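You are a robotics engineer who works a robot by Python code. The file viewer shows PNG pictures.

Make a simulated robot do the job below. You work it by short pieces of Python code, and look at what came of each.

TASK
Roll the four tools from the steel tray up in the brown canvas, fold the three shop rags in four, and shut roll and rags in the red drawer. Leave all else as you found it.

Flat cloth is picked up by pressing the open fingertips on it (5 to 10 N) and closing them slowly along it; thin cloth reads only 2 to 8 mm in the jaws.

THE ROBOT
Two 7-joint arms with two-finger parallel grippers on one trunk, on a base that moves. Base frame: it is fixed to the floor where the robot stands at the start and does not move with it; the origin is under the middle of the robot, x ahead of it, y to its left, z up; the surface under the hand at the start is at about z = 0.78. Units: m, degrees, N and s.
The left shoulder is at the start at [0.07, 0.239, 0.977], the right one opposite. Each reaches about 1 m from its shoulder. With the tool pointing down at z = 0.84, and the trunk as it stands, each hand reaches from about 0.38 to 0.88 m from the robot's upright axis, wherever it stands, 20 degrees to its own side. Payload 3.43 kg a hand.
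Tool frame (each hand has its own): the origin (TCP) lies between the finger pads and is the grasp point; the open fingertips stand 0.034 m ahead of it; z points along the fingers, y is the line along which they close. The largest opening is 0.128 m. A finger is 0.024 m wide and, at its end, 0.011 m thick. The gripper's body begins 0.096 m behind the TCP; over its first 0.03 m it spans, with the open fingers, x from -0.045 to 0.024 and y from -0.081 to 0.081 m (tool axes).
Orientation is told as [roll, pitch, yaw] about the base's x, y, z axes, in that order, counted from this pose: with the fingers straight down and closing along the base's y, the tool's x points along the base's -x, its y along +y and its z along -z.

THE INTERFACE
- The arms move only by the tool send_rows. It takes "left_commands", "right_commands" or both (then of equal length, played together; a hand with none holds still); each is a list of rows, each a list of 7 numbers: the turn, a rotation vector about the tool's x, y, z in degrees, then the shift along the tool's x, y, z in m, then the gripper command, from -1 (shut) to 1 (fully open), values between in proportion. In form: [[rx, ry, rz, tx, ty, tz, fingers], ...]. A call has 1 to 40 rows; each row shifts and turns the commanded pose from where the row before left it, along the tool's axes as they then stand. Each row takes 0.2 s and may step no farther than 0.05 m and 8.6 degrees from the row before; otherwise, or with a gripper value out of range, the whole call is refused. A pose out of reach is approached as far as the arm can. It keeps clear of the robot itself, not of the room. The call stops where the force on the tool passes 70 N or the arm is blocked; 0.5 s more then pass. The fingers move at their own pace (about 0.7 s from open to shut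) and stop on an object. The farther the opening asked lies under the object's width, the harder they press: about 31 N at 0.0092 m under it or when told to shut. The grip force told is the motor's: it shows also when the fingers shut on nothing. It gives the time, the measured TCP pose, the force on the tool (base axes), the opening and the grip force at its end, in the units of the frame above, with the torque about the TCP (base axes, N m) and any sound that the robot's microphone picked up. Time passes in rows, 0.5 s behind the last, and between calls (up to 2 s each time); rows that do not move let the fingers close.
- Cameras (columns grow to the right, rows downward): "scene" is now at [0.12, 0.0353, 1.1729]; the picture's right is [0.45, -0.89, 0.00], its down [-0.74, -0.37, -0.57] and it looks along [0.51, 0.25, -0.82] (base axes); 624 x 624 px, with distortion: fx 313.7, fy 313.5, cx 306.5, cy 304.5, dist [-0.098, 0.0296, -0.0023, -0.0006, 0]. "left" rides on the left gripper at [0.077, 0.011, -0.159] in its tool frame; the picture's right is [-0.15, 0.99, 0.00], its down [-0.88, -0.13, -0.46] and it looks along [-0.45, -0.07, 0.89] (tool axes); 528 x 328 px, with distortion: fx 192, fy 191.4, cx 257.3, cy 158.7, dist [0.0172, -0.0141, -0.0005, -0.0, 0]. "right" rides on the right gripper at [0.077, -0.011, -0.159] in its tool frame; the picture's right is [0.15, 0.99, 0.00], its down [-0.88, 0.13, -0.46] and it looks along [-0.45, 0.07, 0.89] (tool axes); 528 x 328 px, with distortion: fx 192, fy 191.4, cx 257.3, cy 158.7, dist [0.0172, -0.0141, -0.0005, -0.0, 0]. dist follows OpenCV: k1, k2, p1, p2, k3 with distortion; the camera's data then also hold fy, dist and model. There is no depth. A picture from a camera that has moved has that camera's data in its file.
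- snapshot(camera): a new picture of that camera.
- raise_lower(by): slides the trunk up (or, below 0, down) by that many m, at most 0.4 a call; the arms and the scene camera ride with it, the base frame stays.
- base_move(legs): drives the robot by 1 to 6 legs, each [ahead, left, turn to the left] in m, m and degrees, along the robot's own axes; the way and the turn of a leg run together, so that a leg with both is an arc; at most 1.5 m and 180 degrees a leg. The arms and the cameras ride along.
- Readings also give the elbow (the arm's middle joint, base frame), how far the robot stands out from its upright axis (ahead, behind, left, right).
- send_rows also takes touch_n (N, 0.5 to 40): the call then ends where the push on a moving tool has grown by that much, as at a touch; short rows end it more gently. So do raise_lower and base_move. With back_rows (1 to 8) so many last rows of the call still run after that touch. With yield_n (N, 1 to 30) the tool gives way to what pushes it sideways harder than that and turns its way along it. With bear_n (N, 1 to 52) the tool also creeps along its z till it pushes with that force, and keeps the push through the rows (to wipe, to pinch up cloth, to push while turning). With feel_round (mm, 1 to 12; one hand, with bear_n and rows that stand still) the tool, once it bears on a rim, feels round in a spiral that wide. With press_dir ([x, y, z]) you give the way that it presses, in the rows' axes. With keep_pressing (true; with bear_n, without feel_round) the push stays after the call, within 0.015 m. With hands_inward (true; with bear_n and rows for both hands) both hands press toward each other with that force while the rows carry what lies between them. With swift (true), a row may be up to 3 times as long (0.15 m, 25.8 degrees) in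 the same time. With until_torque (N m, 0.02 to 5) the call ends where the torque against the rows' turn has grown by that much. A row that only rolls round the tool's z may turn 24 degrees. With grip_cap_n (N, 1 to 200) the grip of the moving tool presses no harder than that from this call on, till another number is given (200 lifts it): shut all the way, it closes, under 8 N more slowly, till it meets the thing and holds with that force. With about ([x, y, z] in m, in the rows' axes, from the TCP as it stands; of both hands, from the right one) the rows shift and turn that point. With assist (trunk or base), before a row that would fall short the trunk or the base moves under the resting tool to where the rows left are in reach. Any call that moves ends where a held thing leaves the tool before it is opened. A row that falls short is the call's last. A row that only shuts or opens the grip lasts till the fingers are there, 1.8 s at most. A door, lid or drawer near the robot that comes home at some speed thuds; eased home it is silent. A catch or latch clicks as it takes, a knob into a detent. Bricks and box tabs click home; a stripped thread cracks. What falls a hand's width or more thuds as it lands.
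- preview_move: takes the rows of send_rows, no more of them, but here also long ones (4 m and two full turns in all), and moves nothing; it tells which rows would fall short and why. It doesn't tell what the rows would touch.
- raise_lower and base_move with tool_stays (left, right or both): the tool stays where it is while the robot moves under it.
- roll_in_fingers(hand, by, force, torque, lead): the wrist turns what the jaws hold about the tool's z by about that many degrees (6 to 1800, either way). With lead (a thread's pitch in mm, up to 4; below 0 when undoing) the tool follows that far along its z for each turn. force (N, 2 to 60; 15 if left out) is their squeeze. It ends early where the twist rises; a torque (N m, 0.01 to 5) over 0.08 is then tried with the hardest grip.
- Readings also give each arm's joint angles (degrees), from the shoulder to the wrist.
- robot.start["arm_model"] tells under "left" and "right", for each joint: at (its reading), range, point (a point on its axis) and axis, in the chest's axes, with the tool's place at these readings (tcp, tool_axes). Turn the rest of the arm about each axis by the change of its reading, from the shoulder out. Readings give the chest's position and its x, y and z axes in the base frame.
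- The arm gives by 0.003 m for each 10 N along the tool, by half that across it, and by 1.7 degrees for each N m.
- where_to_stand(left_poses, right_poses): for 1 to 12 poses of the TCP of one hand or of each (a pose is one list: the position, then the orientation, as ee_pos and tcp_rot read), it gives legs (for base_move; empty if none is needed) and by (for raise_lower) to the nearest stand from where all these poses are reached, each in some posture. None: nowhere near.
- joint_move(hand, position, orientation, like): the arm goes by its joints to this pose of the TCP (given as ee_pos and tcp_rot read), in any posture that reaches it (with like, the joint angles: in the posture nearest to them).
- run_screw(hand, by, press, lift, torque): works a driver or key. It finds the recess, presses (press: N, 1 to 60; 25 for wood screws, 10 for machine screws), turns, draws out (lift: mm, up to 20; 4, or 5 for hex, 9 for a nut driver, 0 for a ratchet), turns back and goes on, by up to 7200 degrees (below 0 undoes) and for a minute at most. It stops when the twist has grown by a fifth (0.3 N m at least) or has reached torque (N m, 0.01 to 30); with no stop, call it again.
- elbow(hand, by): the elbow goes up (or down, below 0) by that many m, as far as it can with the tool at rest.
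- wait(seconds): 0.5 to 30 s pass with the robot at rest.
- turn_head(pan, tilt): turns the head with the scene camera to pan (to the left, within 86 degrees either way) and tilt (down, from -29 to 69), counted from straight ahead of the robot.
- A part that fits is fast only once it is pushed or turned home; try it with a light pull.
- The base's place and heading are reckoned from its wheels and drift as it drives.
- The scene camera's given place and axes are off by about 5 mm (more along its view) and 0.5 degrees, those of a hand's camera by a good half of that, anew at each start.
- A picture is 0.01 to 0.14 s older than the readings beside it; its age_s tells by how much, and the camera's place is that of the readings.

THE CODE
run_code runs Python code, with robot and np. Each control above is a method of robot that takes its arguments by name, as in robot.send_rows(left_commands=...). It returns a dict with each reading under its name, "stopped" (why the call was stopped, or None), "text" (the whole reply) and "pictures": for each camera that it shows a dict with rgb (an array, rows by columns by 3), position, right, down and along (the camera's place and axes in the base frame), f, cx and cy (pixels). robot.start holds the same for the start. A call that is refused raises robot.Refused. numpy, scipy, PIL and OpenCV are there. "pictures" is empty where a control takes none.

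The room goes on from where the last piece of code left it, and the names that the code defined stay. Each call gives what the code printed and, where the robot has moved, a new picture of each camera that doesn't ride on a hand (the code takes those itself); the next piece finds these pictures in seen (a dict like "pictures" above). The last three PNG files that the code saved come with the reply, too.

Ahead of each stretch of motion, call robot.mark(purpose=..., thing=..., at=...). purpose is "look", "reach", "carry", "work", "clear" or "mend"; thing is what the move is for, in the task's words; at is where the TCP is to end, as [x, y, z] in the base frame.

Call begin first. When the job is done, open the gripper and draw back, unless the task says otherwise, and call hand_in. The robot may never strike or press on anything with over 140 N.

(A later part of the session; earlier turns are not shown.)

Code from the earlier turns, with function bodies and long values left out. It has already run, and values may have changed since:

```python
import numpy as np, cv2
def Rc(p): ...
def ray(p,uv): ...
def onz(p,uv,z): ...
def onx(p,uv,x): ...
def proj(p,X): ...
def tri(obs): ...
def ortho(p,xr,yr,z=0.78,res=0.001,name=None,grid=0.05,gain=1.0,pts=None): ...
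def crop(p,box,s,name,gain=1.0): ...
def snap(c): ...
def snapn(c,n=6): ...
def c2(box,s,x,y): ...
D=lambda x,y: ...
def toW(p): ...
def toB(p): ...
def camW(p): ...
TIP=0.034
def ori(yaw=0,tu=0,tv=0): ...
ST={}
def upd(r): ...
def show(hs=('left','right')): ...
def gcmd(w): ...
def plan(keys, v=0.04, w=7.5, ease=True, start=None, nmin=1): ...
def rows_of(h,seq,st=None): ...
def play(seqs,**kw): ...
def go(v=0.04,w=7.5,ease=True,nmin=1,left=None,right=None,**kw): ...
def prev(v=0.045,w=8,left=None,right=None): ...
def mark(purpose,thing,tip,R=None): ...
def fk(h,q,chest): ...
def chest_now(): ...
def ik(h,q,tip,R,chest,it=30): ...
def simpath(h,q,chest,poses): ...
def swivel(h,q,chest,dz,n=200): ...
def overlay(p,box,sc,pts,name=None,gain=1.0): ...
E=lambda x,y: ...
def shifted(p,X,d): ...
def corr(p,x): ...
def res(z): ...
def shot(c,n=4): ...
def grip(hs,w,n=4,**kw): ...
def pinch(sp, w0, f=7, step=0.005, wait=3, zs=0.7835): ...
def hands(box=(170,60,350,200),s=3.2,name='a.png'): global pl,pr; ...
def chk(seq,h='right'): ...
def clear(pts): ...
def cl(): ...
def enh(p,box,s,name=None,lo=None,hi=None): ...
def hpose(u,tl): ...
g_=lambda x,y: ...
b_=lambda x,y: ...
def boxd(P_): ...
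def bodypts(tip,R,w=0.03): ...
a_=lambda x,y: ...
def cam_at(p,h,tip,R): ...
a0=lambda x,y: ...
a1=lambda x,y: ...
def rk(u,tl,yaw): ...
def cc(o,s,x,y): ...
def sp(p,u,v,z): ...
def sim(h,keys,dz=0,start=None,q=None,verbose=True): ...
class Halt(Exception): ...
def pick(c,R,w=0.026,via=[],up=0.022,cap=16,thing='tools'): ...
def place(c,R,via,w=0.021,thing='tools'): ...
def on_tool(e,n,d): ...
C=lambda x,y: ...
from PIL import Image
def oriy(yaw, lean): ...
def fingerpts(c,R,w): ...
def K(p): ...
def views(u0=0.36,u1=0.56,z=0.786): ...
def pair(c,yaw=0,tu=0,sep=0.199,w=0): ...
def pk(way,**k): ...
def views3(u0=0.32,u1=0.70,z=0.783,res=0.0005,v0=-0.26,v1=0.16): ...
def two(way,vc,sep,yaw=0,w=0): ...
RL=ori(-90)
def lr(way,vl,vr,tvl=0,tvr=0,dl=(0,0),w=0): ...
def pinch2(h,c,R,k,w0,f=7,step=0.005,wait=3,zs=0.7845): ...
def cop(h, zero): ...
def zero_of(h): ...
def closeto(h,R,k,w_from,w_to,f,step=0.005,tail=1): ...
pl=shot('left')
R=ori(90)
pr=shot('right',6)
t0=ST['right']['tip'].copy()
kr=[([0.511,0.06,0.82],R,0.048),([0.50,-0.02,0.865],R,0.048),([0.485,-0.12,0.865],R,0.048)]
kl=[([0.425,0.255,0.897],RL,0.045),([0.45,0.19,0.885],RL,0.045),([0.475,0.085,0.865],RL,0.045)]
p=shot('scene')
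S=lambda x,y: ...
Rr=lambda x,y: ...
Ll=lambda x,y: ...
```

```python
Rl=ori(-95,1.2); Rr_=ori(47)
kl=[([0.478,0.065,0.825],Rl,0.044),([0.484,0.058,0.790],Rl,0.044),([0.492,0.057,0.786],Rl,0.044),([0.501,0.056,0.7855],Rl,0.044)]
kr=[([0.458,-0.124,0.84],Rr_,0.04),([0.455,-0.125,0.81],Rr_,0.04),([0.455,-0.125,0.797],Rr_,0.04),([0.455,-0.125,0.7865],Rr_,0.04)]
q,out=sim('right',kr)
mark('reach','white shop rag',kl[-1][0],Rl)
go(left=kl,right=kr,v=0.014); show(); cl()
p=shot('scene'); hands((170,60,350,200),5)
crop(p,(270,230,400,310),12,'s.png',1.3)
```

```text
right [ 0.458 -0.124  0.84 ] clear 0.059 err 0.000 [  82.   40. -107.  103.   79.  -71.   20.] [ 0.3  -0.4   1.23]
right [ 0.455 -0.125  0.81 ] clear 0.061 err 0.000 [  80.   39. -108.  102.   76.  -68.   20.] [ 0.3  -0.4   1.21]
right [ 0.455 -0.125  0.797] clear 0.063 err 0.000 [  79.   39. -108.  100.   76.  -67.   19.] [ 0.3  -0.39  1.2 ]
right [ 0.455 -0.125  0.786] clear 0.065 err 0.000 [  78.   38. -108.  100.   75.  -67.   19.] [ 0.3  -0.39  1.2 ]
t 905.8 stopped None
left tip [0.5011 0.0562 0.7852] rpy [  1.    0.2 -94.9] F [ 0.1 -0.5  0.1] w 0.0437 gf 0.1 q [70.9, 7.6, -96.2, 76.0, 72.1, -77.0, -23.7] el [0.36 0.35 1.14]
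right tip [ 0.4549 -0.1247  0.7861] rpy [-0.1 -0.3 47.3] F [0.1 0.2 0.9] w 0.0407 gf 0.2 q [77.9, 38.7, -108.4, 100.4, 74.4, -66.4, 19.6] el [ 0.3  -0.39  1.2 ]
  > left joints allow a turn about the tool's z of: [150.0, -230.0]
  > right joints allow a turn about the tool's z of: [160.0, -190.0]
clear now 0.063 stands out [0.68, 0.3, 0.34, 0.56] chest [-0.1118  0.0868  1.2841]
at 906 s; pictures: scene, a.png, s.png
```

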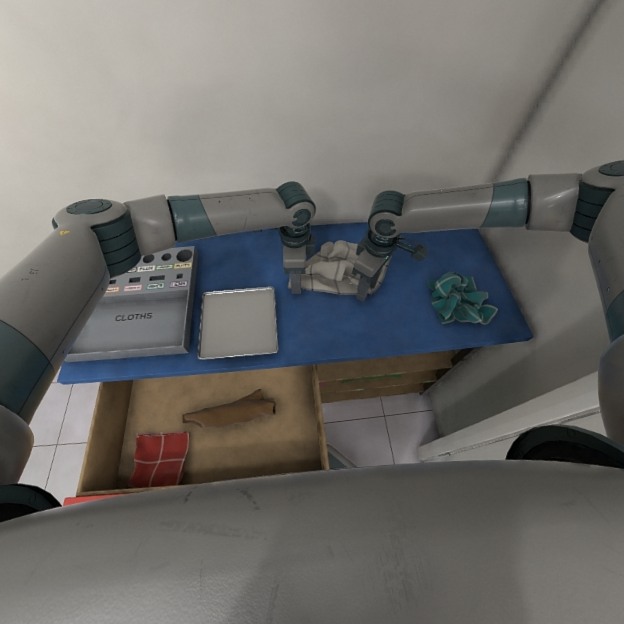

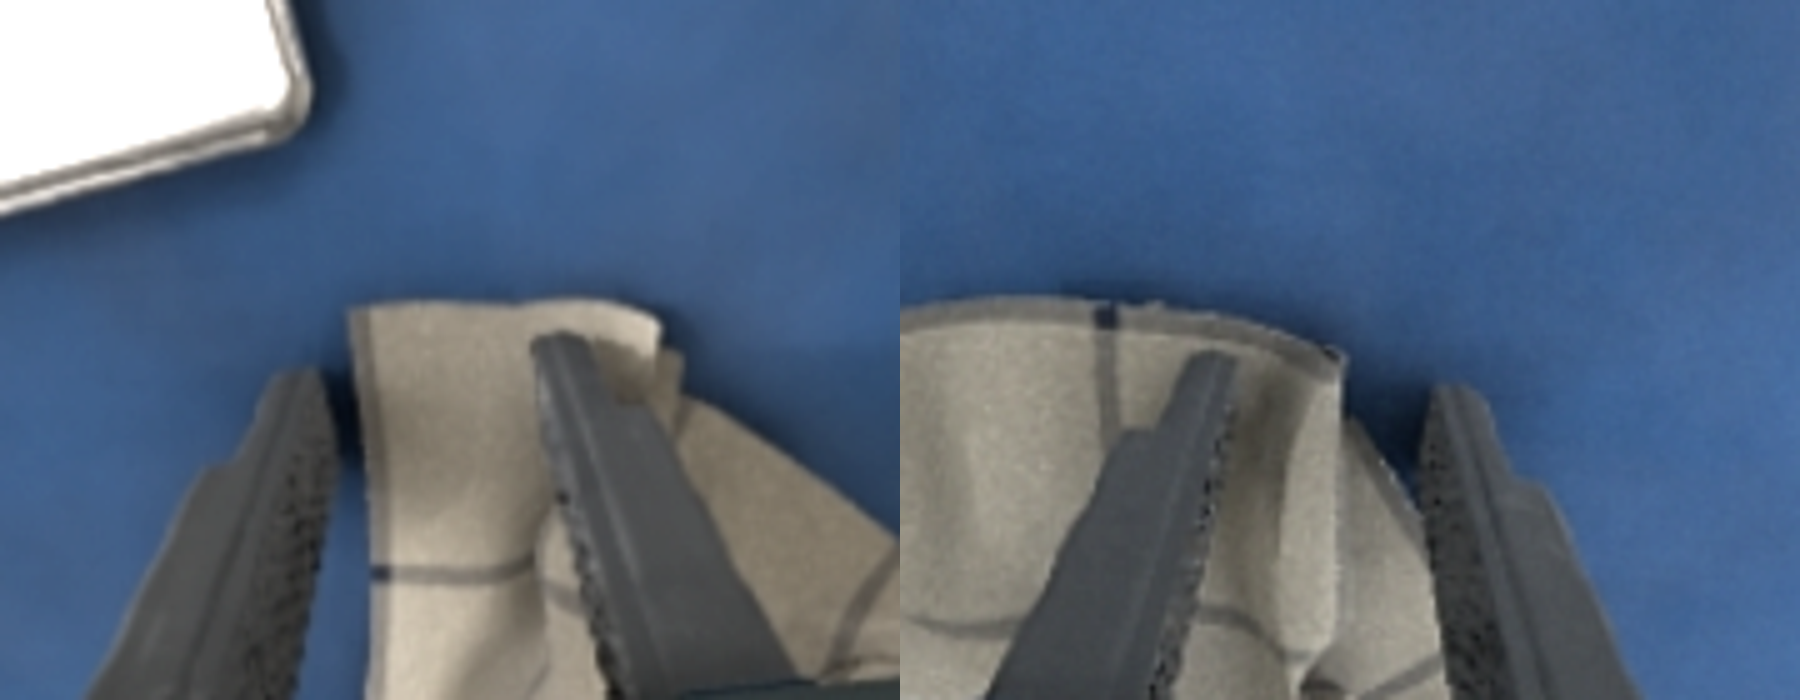

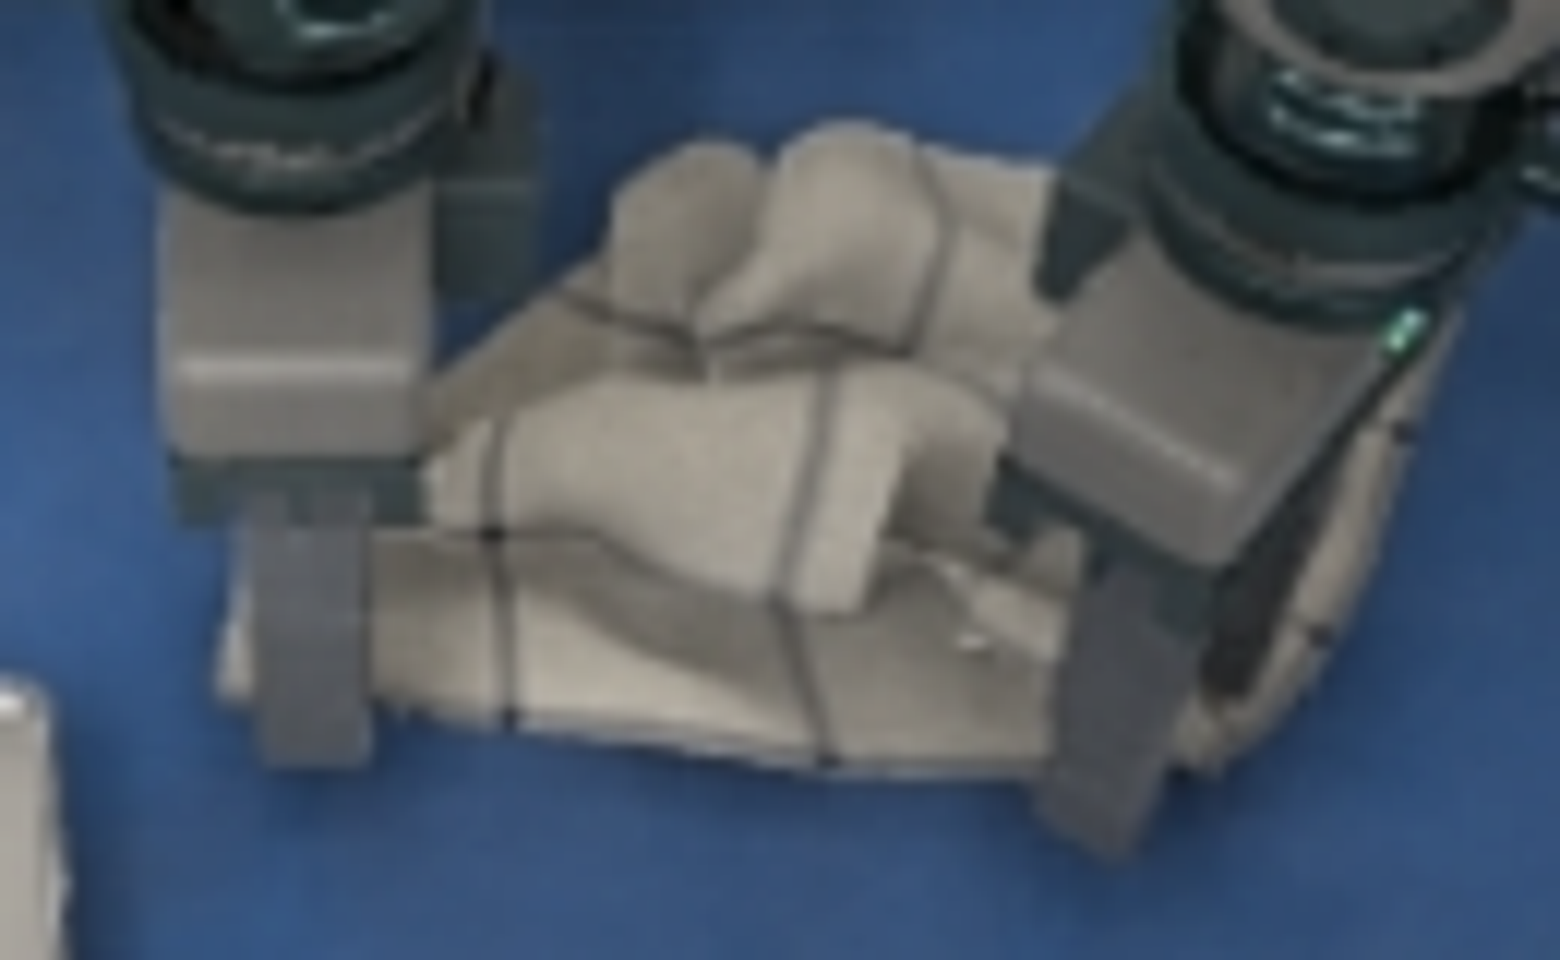

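```python
mark('work','white shop rag',ST['right']['tip'],Rr_)
t0=ST['right']['tip'].copy()
play({'right':[(t0,Rr_,w_) for w_ in (0.031,0.022,0.013,0.004,0,0)]}); show(['right'])
Z=zero_of('left')
mark('work','white shop rag',ST['left']['tip'],Rl)
t0=ST['left']['tip'].copy()
play({'left':[(t0,Rl,0.044)]*4},bear_n=7,keep_pressing=True); show(['left']); print(cop('left',Z))
hands((170,60,350,200),5)
```

```text
t 917.4 stopped None
right tip [ 0.4548 -0.1255  0.7879] rpy [-0.4  0.2 46.8] F [ 0.2 -1.9  6.2] w 0.0065 gf 11.0 q [78.5, 38.3, -109.2, 100.3, 74.7, -66.5, 20.4] el [ 0.3  -0.39  1.2 ]
  > right joints allow a turn about the tool's z of: [160.0, -190.0]
t 918.4 stopped None
left tip [0.5013 0.0561 0.7809] rpy [  1.4   0.1 -94.8] F [-0.4  0.6  7.9] w 0.0437 gf 0.0 q [70.4, 7.5, -96.3, 75.5, 71.5, -76.4, -23.8] el [0.35 0.35 1.14]
  > left joints allow a turn about the tool's z of: [150.0, -230.0]
(0.05519389828191713, array([-0.2,  0.5,  3.5]))
at 918 s; pictures: scene, a.png
```

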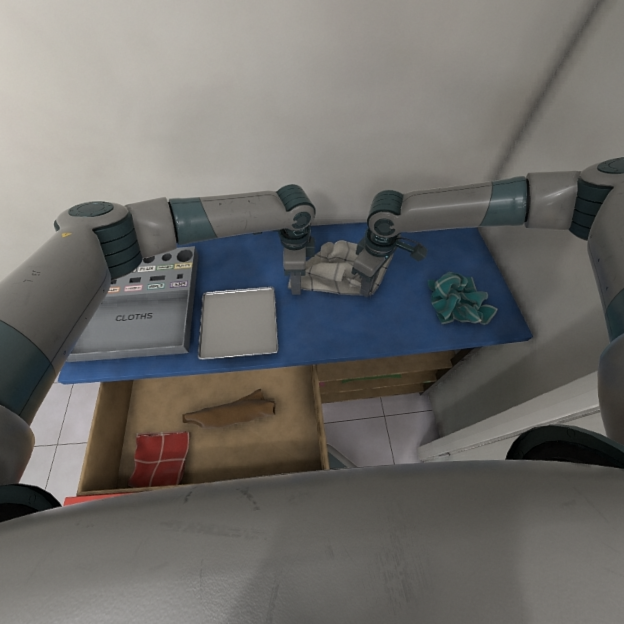

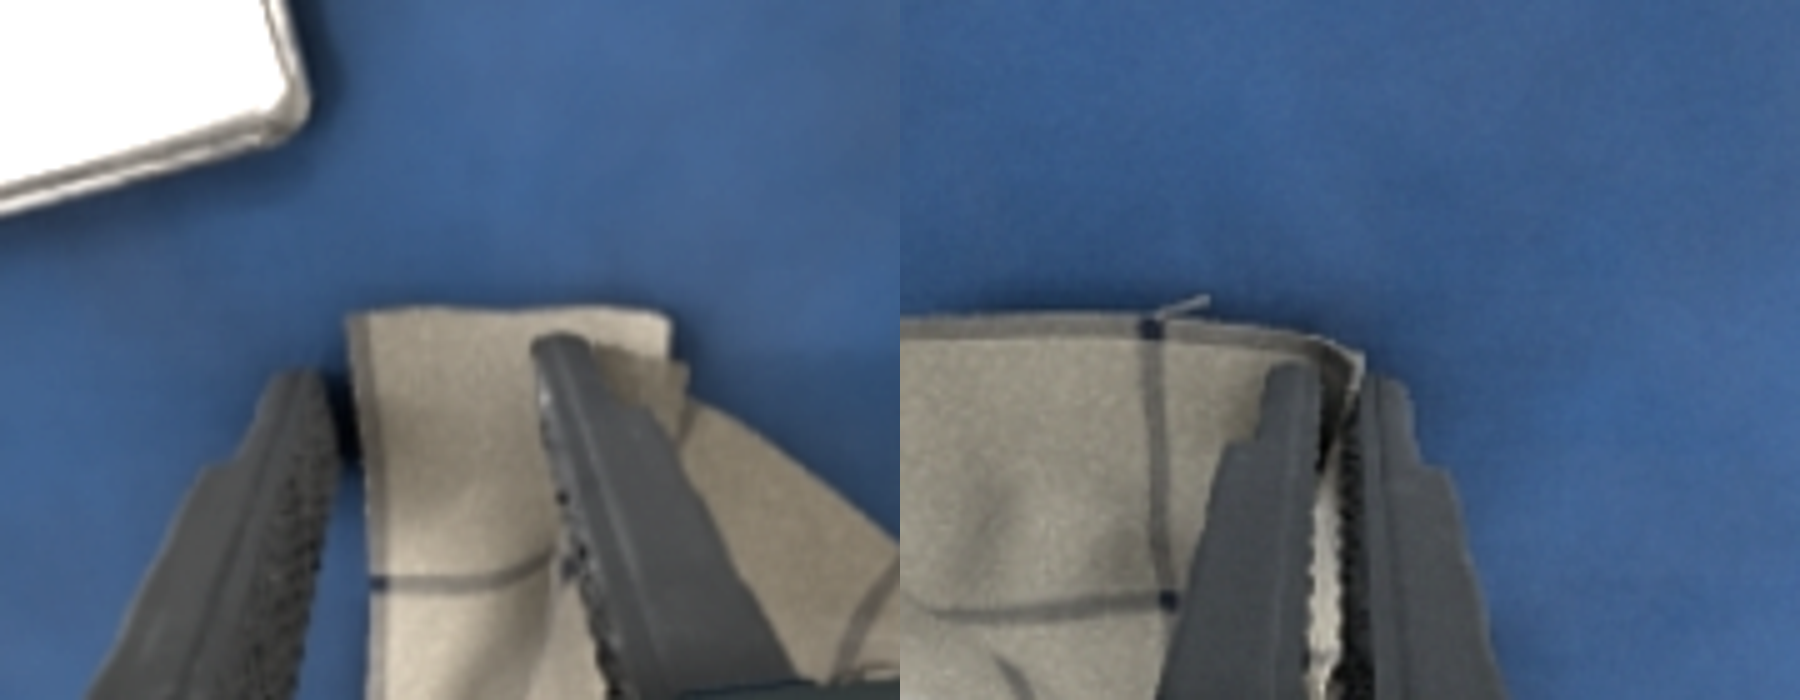

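```python
def cop2(h,zero):
    r=ST['r']; F=toW(r[h+'_contact_force'])-zero[0]; M=toW(r[h+'_torque'])-zero[1]; R=ST[h]['R']
    Mt=M-np.cross(TIP*R[:,2],F); y=R[:,1]; x=np.cross(y,[0,0,1.])
    return round(float(Mt@x/max(F[2],0.5)),4),F.round(1)
print(cop2('left',Z),Z,ST['r']['left_torque'])
```

```text
(0.0258, array([-0.5,  0.8,  7.8])) (array([ 0.0746, -0.1607,  0.09  ]), array([ 0.004,  0.041, -0.01 ])) [-0.01, -0.15, 0.04]
at 918 s; pictures: none, as the robot has not moved
```

```python
Rl=ori(-95,2.3)
t0=ST['left']['tip'].copy()
play({'left':[(t0+[0.001,0,0],Rl,0.044)]*3},bear_n=7,keep_pressing=True); show(['left']); print(cop2('left',Z))
```

```text
t 919.4 stopped None
left tip [0.5016 0.0558 0.781 ] rpy [  2.1   0.  -95.1] F [-0.1  0.7  7.6] w 0.0437 gf 0.1 q [70.4, 7.7, -96.4, 76.2, 70.8, -76.1, -23.4] el [0.35 0.36 1.14]
  > left joints allow a turn about the tool's z of: [150.0, -230.0]
(-0.0291, array([-0.2,  0.9,  7.5]))
at 919 s; pictures: scene
```

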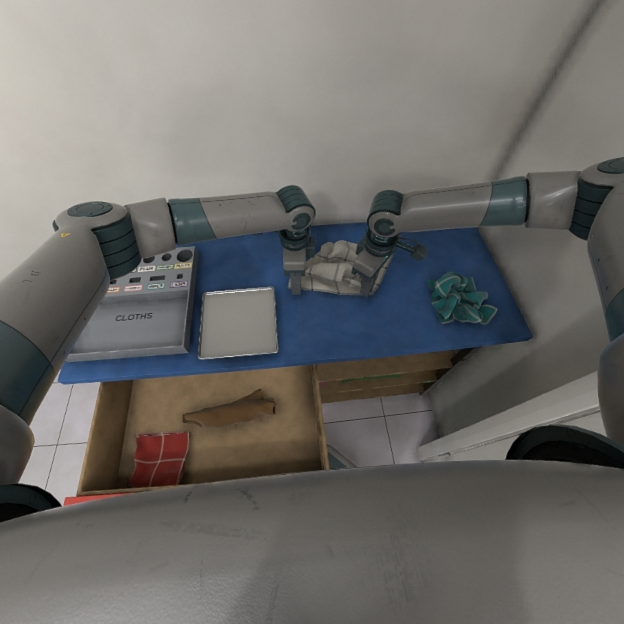

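```python
Rl=ori(-95,2.0)
closeto('left',Rl,1,0.044,0,7,0.005,2)
tl=ST['left']['tip'].copy(); tr=ST['right']['tip'].copy()
mark('work','white shop rag',tl+[0,0,0.05],Rl)
go(left=[(tl+[-0.005,0.004,0.05],ori(-93,1),0)],right=[(tr+[0.01,-0.012,0.045],ori(62),0)],v=0.015); show()
p=shot('scene'); hands((150,40,380,220),4)
crop(p,(270,215,410,310),11,'s.png',1.3)
```

```text
t 921.9 stopped None
left tip [0.5188 0.0521 0.7813] rpy [  2.    0.2 -95.3] F [-4.3 -1.4  6.8] w 0.0019 gf 30.9 q [70.6, 6.1, -95.8, 71.5, 71.7, -75.9, -26.8] el [0.36 0.34 1.14]
  > left joints allow a turn about the tool's z of: [140.0, -230.0]
t 923.4 stopped None
left tip [0.5156 0.0582 0.8283] rpy [  0.7   0.4 -92.8] F [ 0.3  0.  -0.1] w 0.0019 gf 31.0 q [73.6, 7.9, -93.3, 76.2, 74.4, -80.9, -23.1] el [0.36 0.36 1.16]
right tip [ 0.465  -0.1364  0.8314] rpy [ 0.4 -0.1 62.1] F [0.1 0.3 0.8] w 0.0027 gf 30.8 q [82.7, 40.5, -108.1, 101.5, 79.5, -68.8, 2.2] el [ 0.3  -0.4   1.23]
  > left joints allow a turn about the tool's z of: [150.0, -230.0]
  > right joints allow a turn about the tool's z of: [170.0, -170.0]
at 923 s; pictures: scene, a.png, s.png
```

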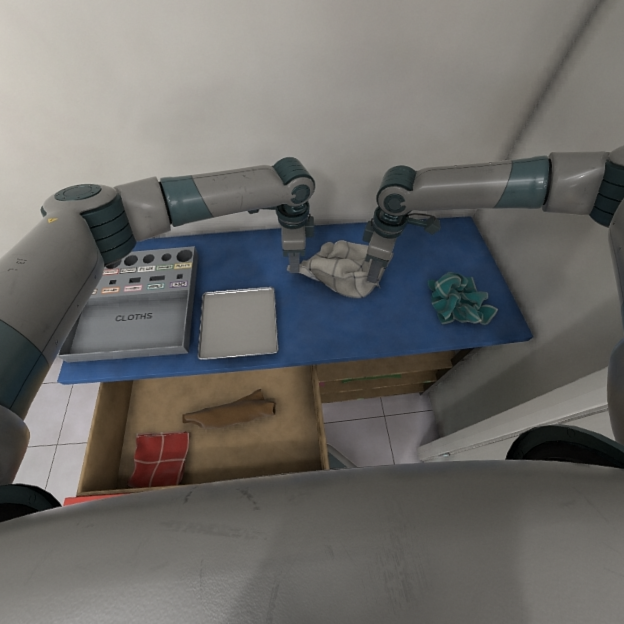

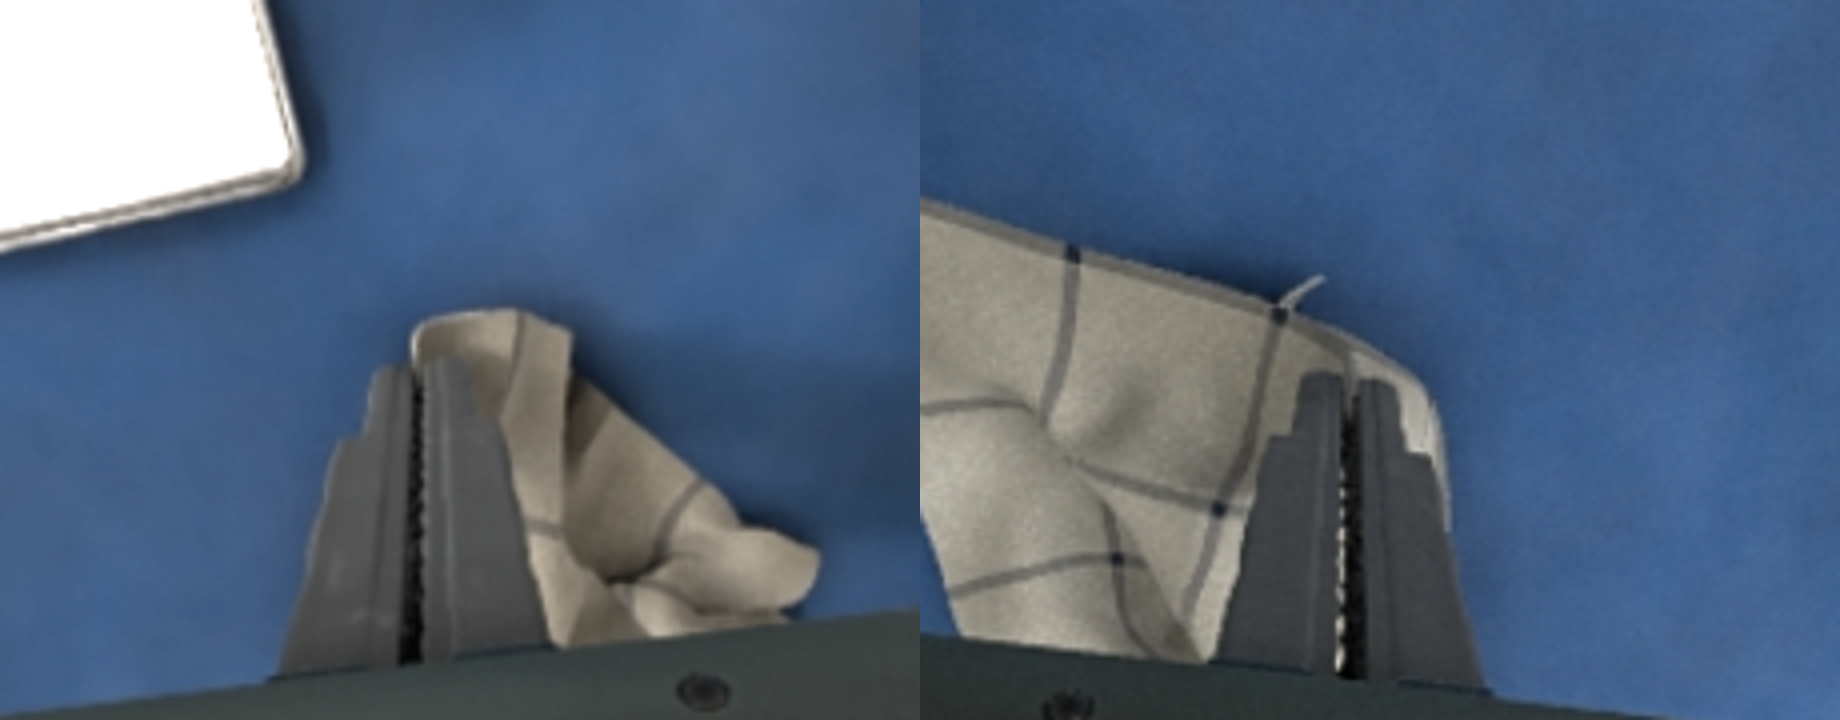

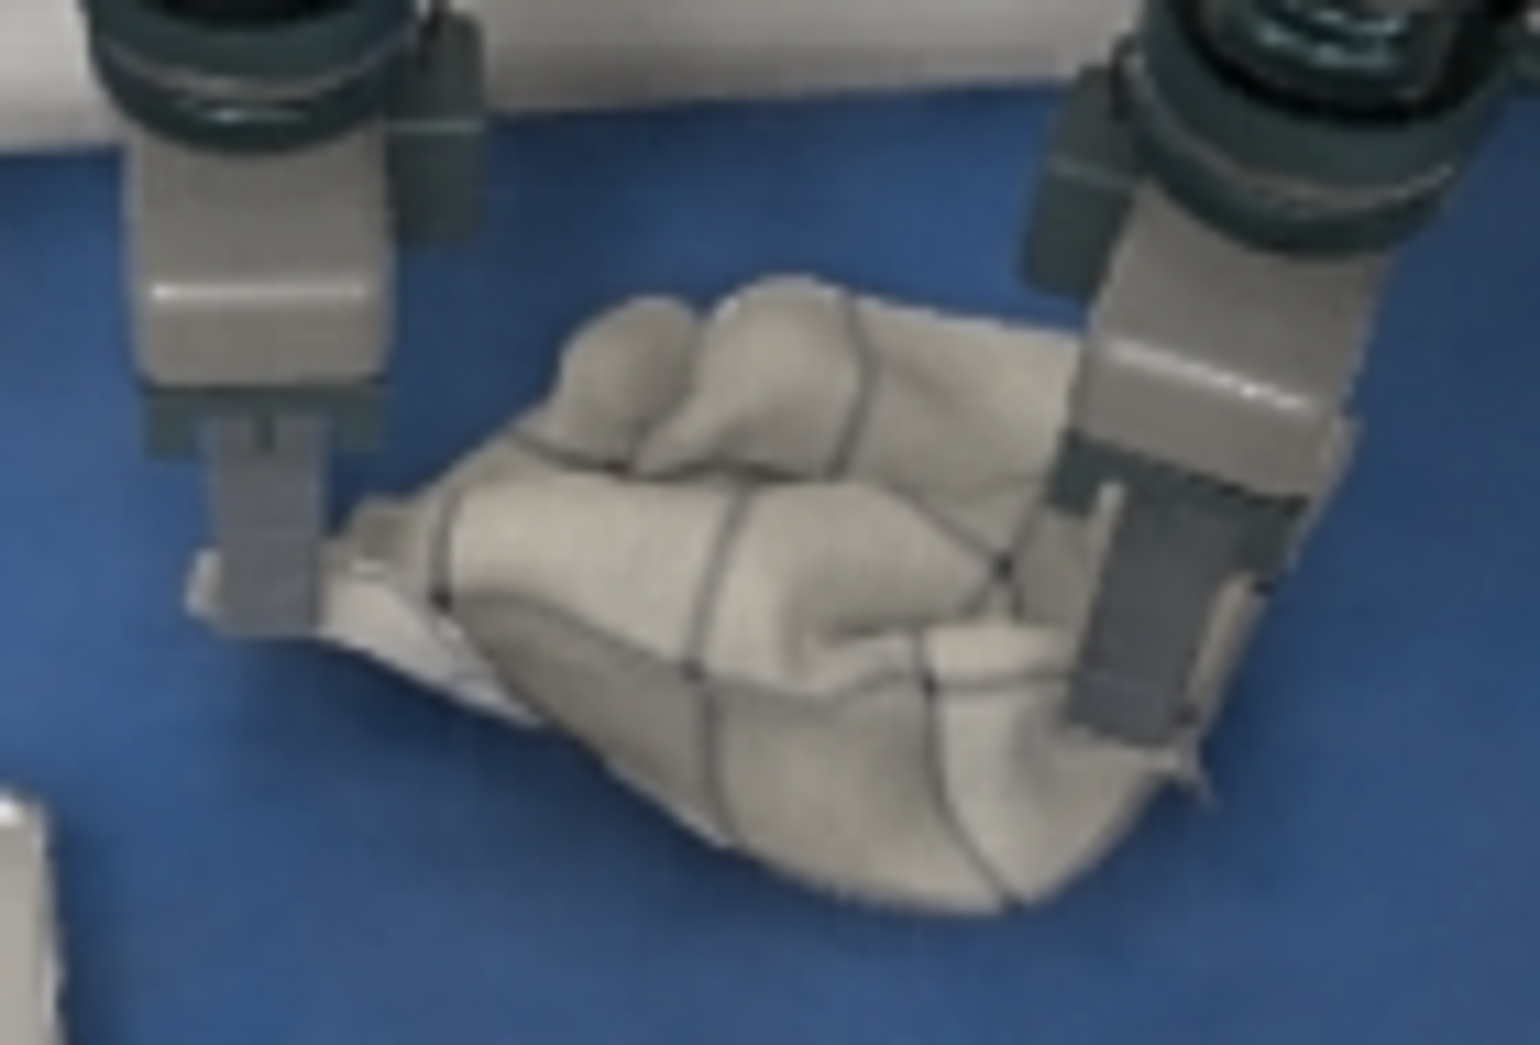

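```python
kl=[([0.535,0.064,0.92],ori(-90),0),([0.575,0.068,1.02],ori(-90),0),([0.595,0.069,1.065],ori(-90),0)]
kr=[([0.505,-0.158,0.90],ori(82),0),([0.57,-0.165,0.99],ori(90),0),([0.595,-0.166,1.035],ori(90),0)]
q,out=sim('right',kr); q,out=sim('left',kl)
mark('work','white shop rag',kl[-1][0],RL)
go(left=kl,right=kr,v=0.028); show(); cl()
p=shot('scene'); hands((130,20,400,240),3.5)
crop(p,(260,140,440,310),7,'s.png',1.3)
```

```text
right [ 0.505 -0.158  0.9  ] clear 0.050 err 0.000 [  89.   41. -106.   97.   87.  -73.  -25.] [ 0.3  -0.41  1.27]
right [ 0.57  -0.165  0.99 ] clear 0.055 err 0.000 [  95.   37. -103.   84.   95.  -81.  -43.] [ 0.32 -0.39  1.31]
right [ 0.595 -0.166  1.035] clear 0.065 err 0.000 [  98.   35. -101.   78.   98.  -85.  -47.] [ 0.33 -0.37  1.33]
left [0.535 0.064 0.92 ] clear 0.125 err 0.000 [ 80.   9. -89.  76.  81. -87. -23.] [0.38 0.36 1.21]
left [0.575 0.068 1.02 ] clear 0.085 err 0.000 [ 88.   7. -85.  68.  86. -93. -29.] [0.38 0.35 1.27]
left [0.595 0.069 1.065] clear 0.065 err 0.000 [ 91.   5. -84.  62.  88. -96. -34.] [0.38 0.33 1.3 ]
t 926.3 stopped None
left tip [0.5937 0.0694 1.0656] rpy [  0.5  -0.1 -90. ] F [ 0.1 -0.7 -0.2] w 0.0019 gf 31.1 q [91.5, 5.3, -83.0, 63.8, 87.5, -96.5, -31.9] el [0.38 0.34 1.3 ]
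right tip [ 0.5955 -0.166   1.0348] rpy [-0.3  0.1 89.9] F [0.2 0.2 0.6] w 0.0027 gf 30.4 q [99.1, 35.2, -102.3, 79.1, 98.2, -84.3, -46.8] el [ 0.32 -0.37  1.34]
  > left joints allow a turn about the tool's z of: [130.0, -200.0]
  > right joints allow a turn about the tool's z of: [220.0, -120.0]
clear now 0.069 stands out [0.78, 0.3, 0.32, 0.54] chest [-0.1108  0.0866  1.2839]
at 927 s; pictures: scene, a.png, s.png
```

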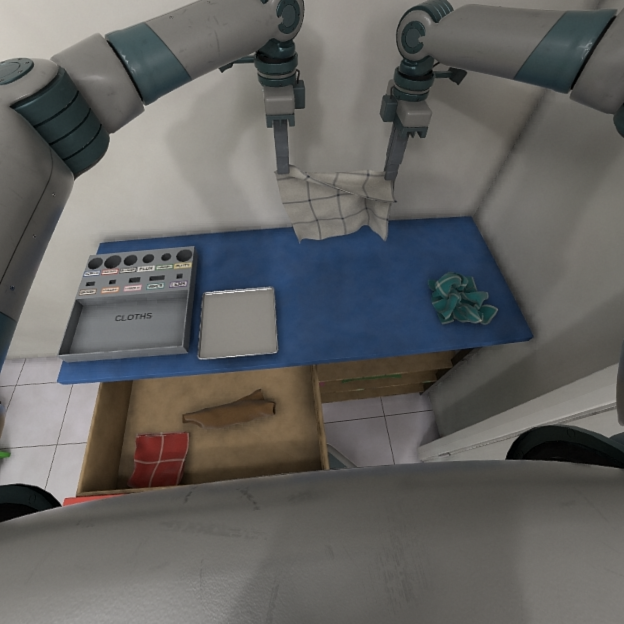

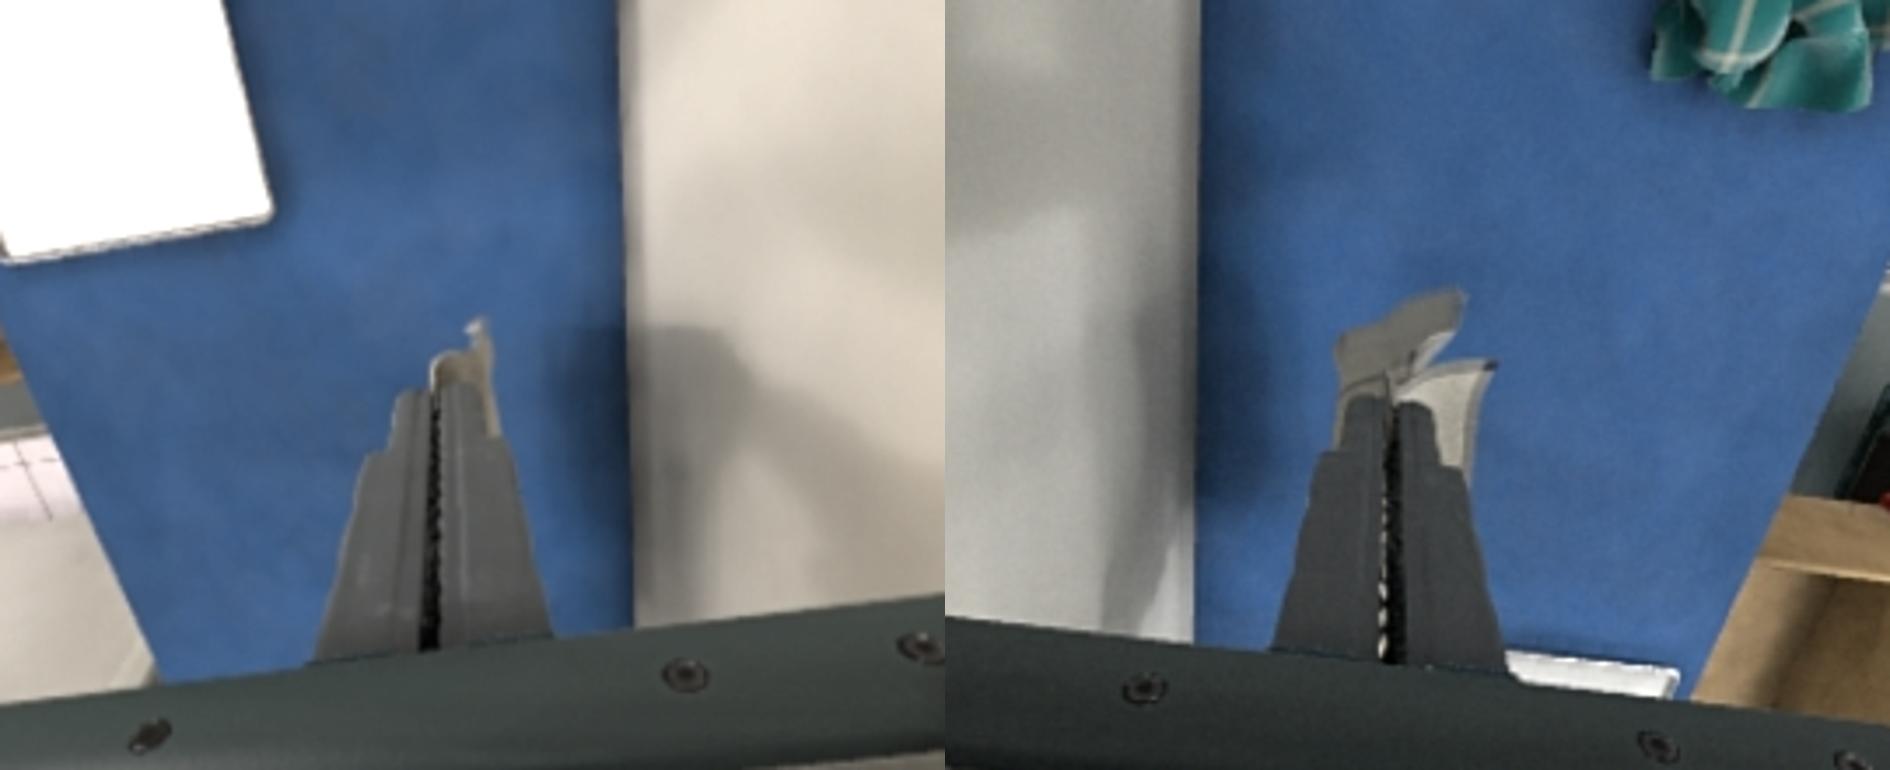

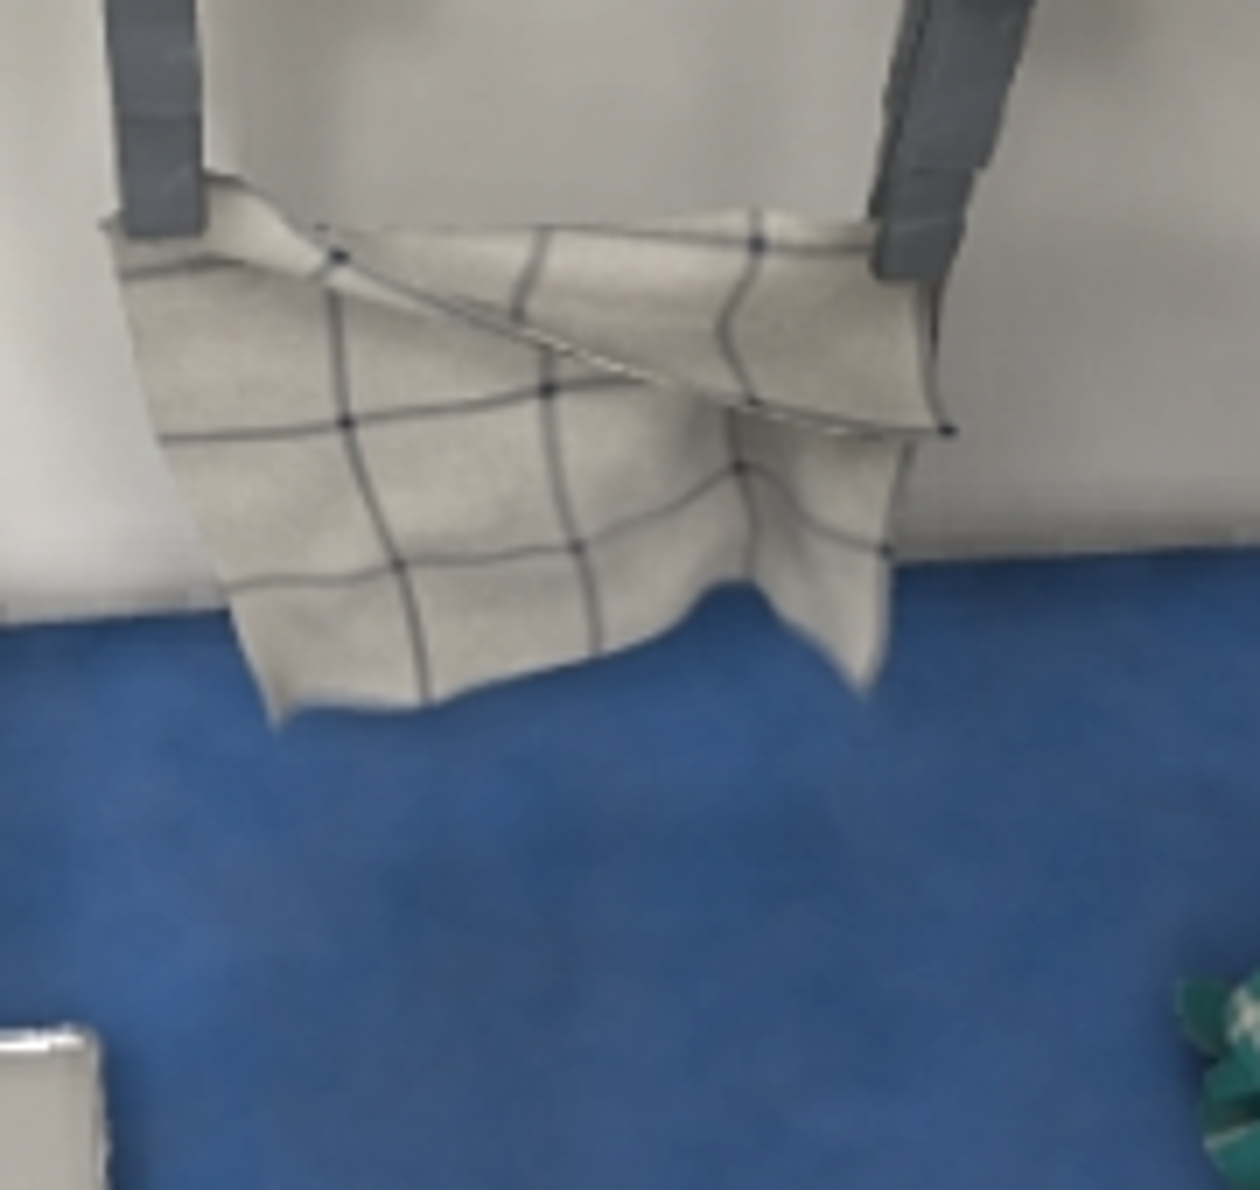

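```python
p=shot('scene',6); pl=shot('left',6); pr=shot('right',6)
def front(p,u,vr=(-0.24,0.14),zr=(0.76,1.12),res=0.0004,gain=1.4,name='s.png'):
    vs=np.arange(vr[1],vr[0],-res); zs=np.arange(zr[1],zr[0],-res); V,Zz=np.meshgrid(vs,zs)
    uv=proj(p,np.c_[np.full(V.size,u),V.ravel(),Zz.ravel()]).astype(np.float32)
    im=cv2.remap(p['rgb'],uv[:,0].reshape(V.shape),uv[:,1].reshape(V.shape),cv2.INTER_CUBIC); im=np.clip(im*gain,0,255).astype(np.uint8).copy()
    for z in np.arange(np.ceil(zr[0]/0.04)*0.04,zr[1],0.04):
        r=int((zr[1]-z)/res); cv2.line(im,(0,r),(im.shape[1],r),(255,255,0),1); cv2.putText(im,'%.2f'%z,(2,r-2),0,0.45,(255,0,0),1)
    for v in np.arange(np.ceil(vr[0]/0.04)*0.04,vr[1],0.04):
        c=int((vr[1]-v)/res); cv2.line(im,(c,0),(c,im.shape[0]),(255,255,0),1); cv2.putText(im,'%.2f'%v,(c+2,12),0,0.45,(255,0,0),1)
    Image.fromarray(im).save(name)
front(p,0.60)
crop(p,(260,140,440,310),7,'b.png',1.3)
Image.fromarray(np.hstack([overlay(pl,(210,90,310,170),8,None,gain=1.5),overlay(pr,(210,90,310,170),8,None,gain=1.4)])).save('a.png')
```

```text
at 928 s; pictures: s.png, b.png, a.png
```

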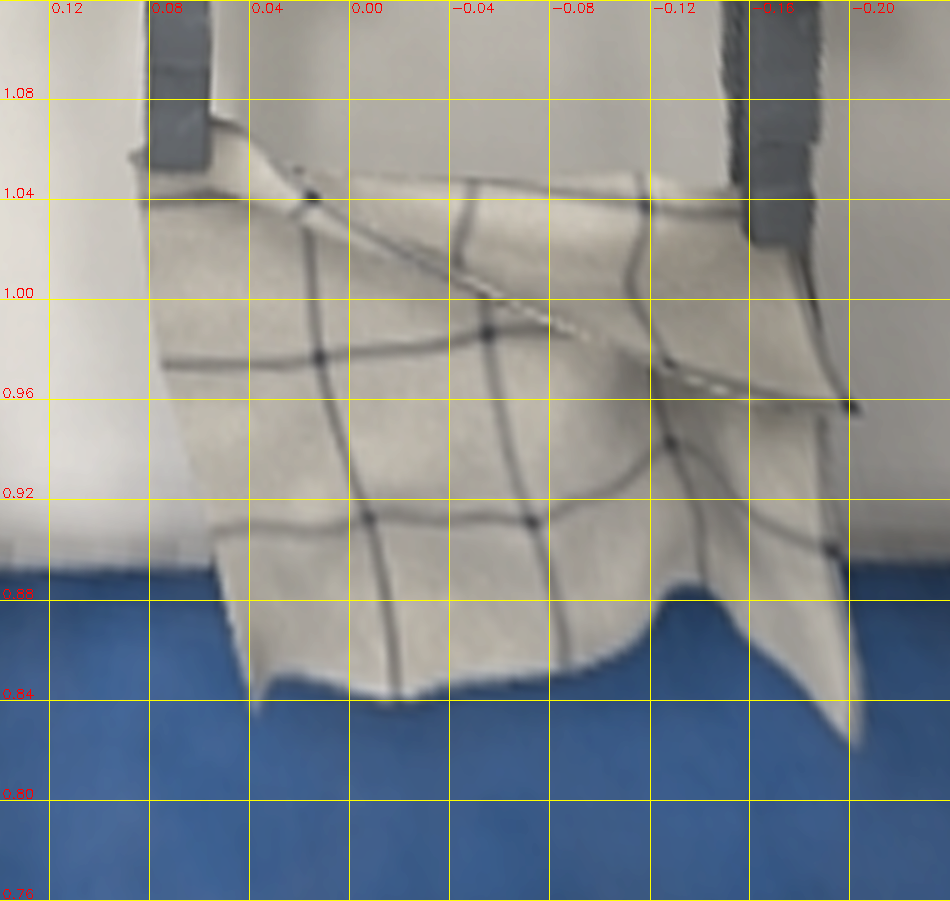

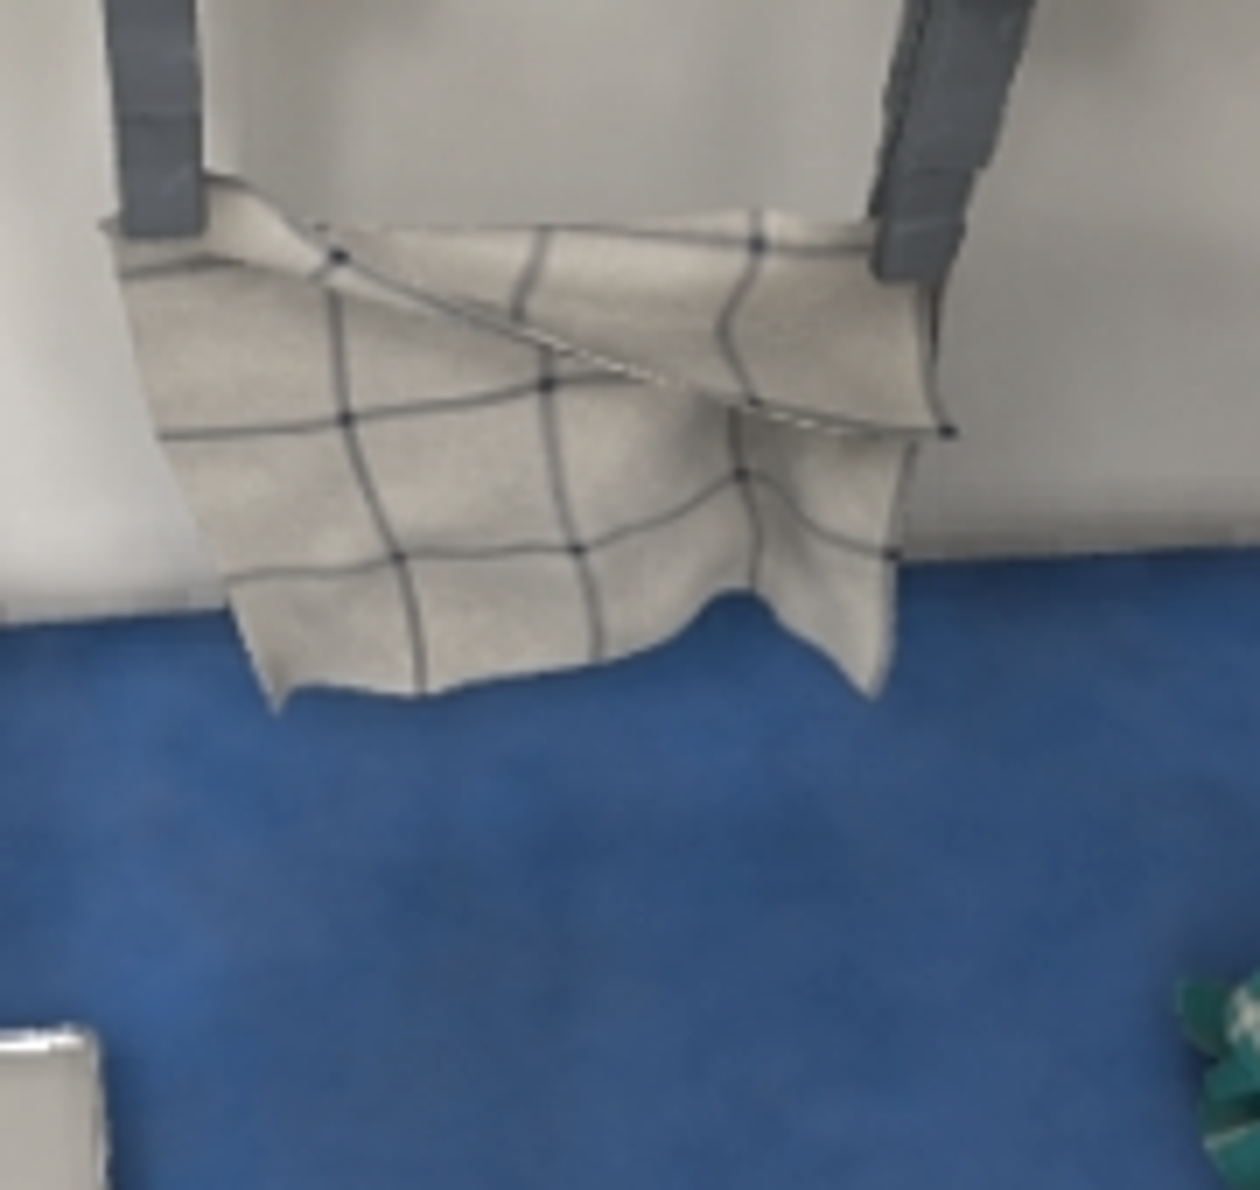

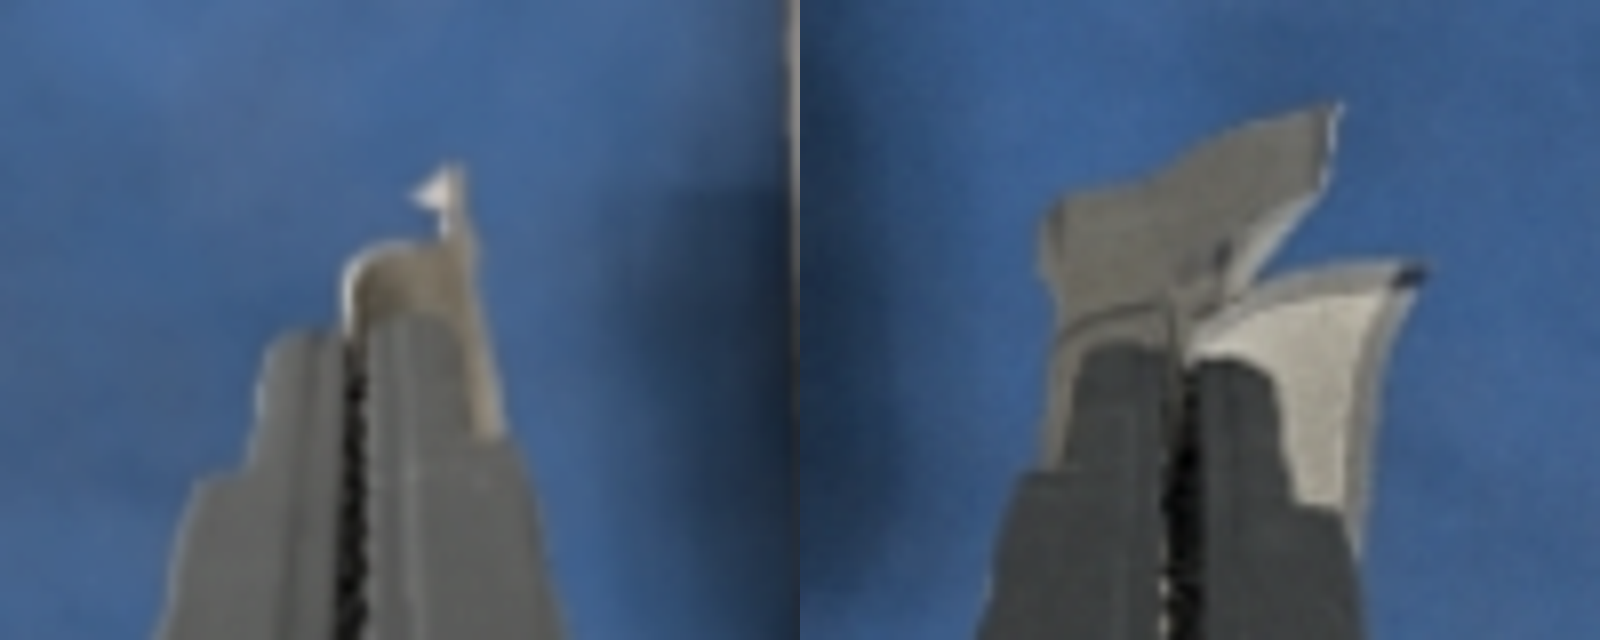

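```python
mark('work','white shop rag',[0.585,0.071,1.068],RL)
go(left=[([0.585,0.070,1.068],ori(-90,0,9),0)],right=[([0.585,-0.165,1.017],ori(90,0,0),0)],v=0.01,w=4,nmin=3); show()
p=shot('scene',6); pl=shot('left',6); pr=shot('right',6)
front(p,0.59)
Image.fromarray(np.hstack([overlay(pl,(210,90,310,170),8,None,gain=1.5),overlay(pr,(210,90,310,170),8,None,gain=1.4)])).save('a.png')
```

```text
t 930.0 stopped None
left tip [0.5837 0.0696 1.0678] rpy [ -0.2   8.8 -90.2] F [ 0.7 -0.9  0.1] w 0.0019 gf 31.1 q [93.4, 0.7, -87.2, 60.4, 87.0, -101.6, -31.3] el [0.38 0.3  1.31]
right tip [ 0.5848 -0.1652  1.0165] rpy [ 0.3 -0.1 89.8] F [0.5 1.6 1. ] w 0.0027 gf 31.0 q [97.6, 36.1, -102.5, 81.3, 97.4, -83.0, -45.3] el [ 0.32 -0.38  1.33]
  > left joints allow a turn about the tool's z of: [140.0, -200.0]
  > right joints allow a turn about the tool's z of: [220.0, -120.0]
at 930 s; pictures: scene, s.png, a.png
```

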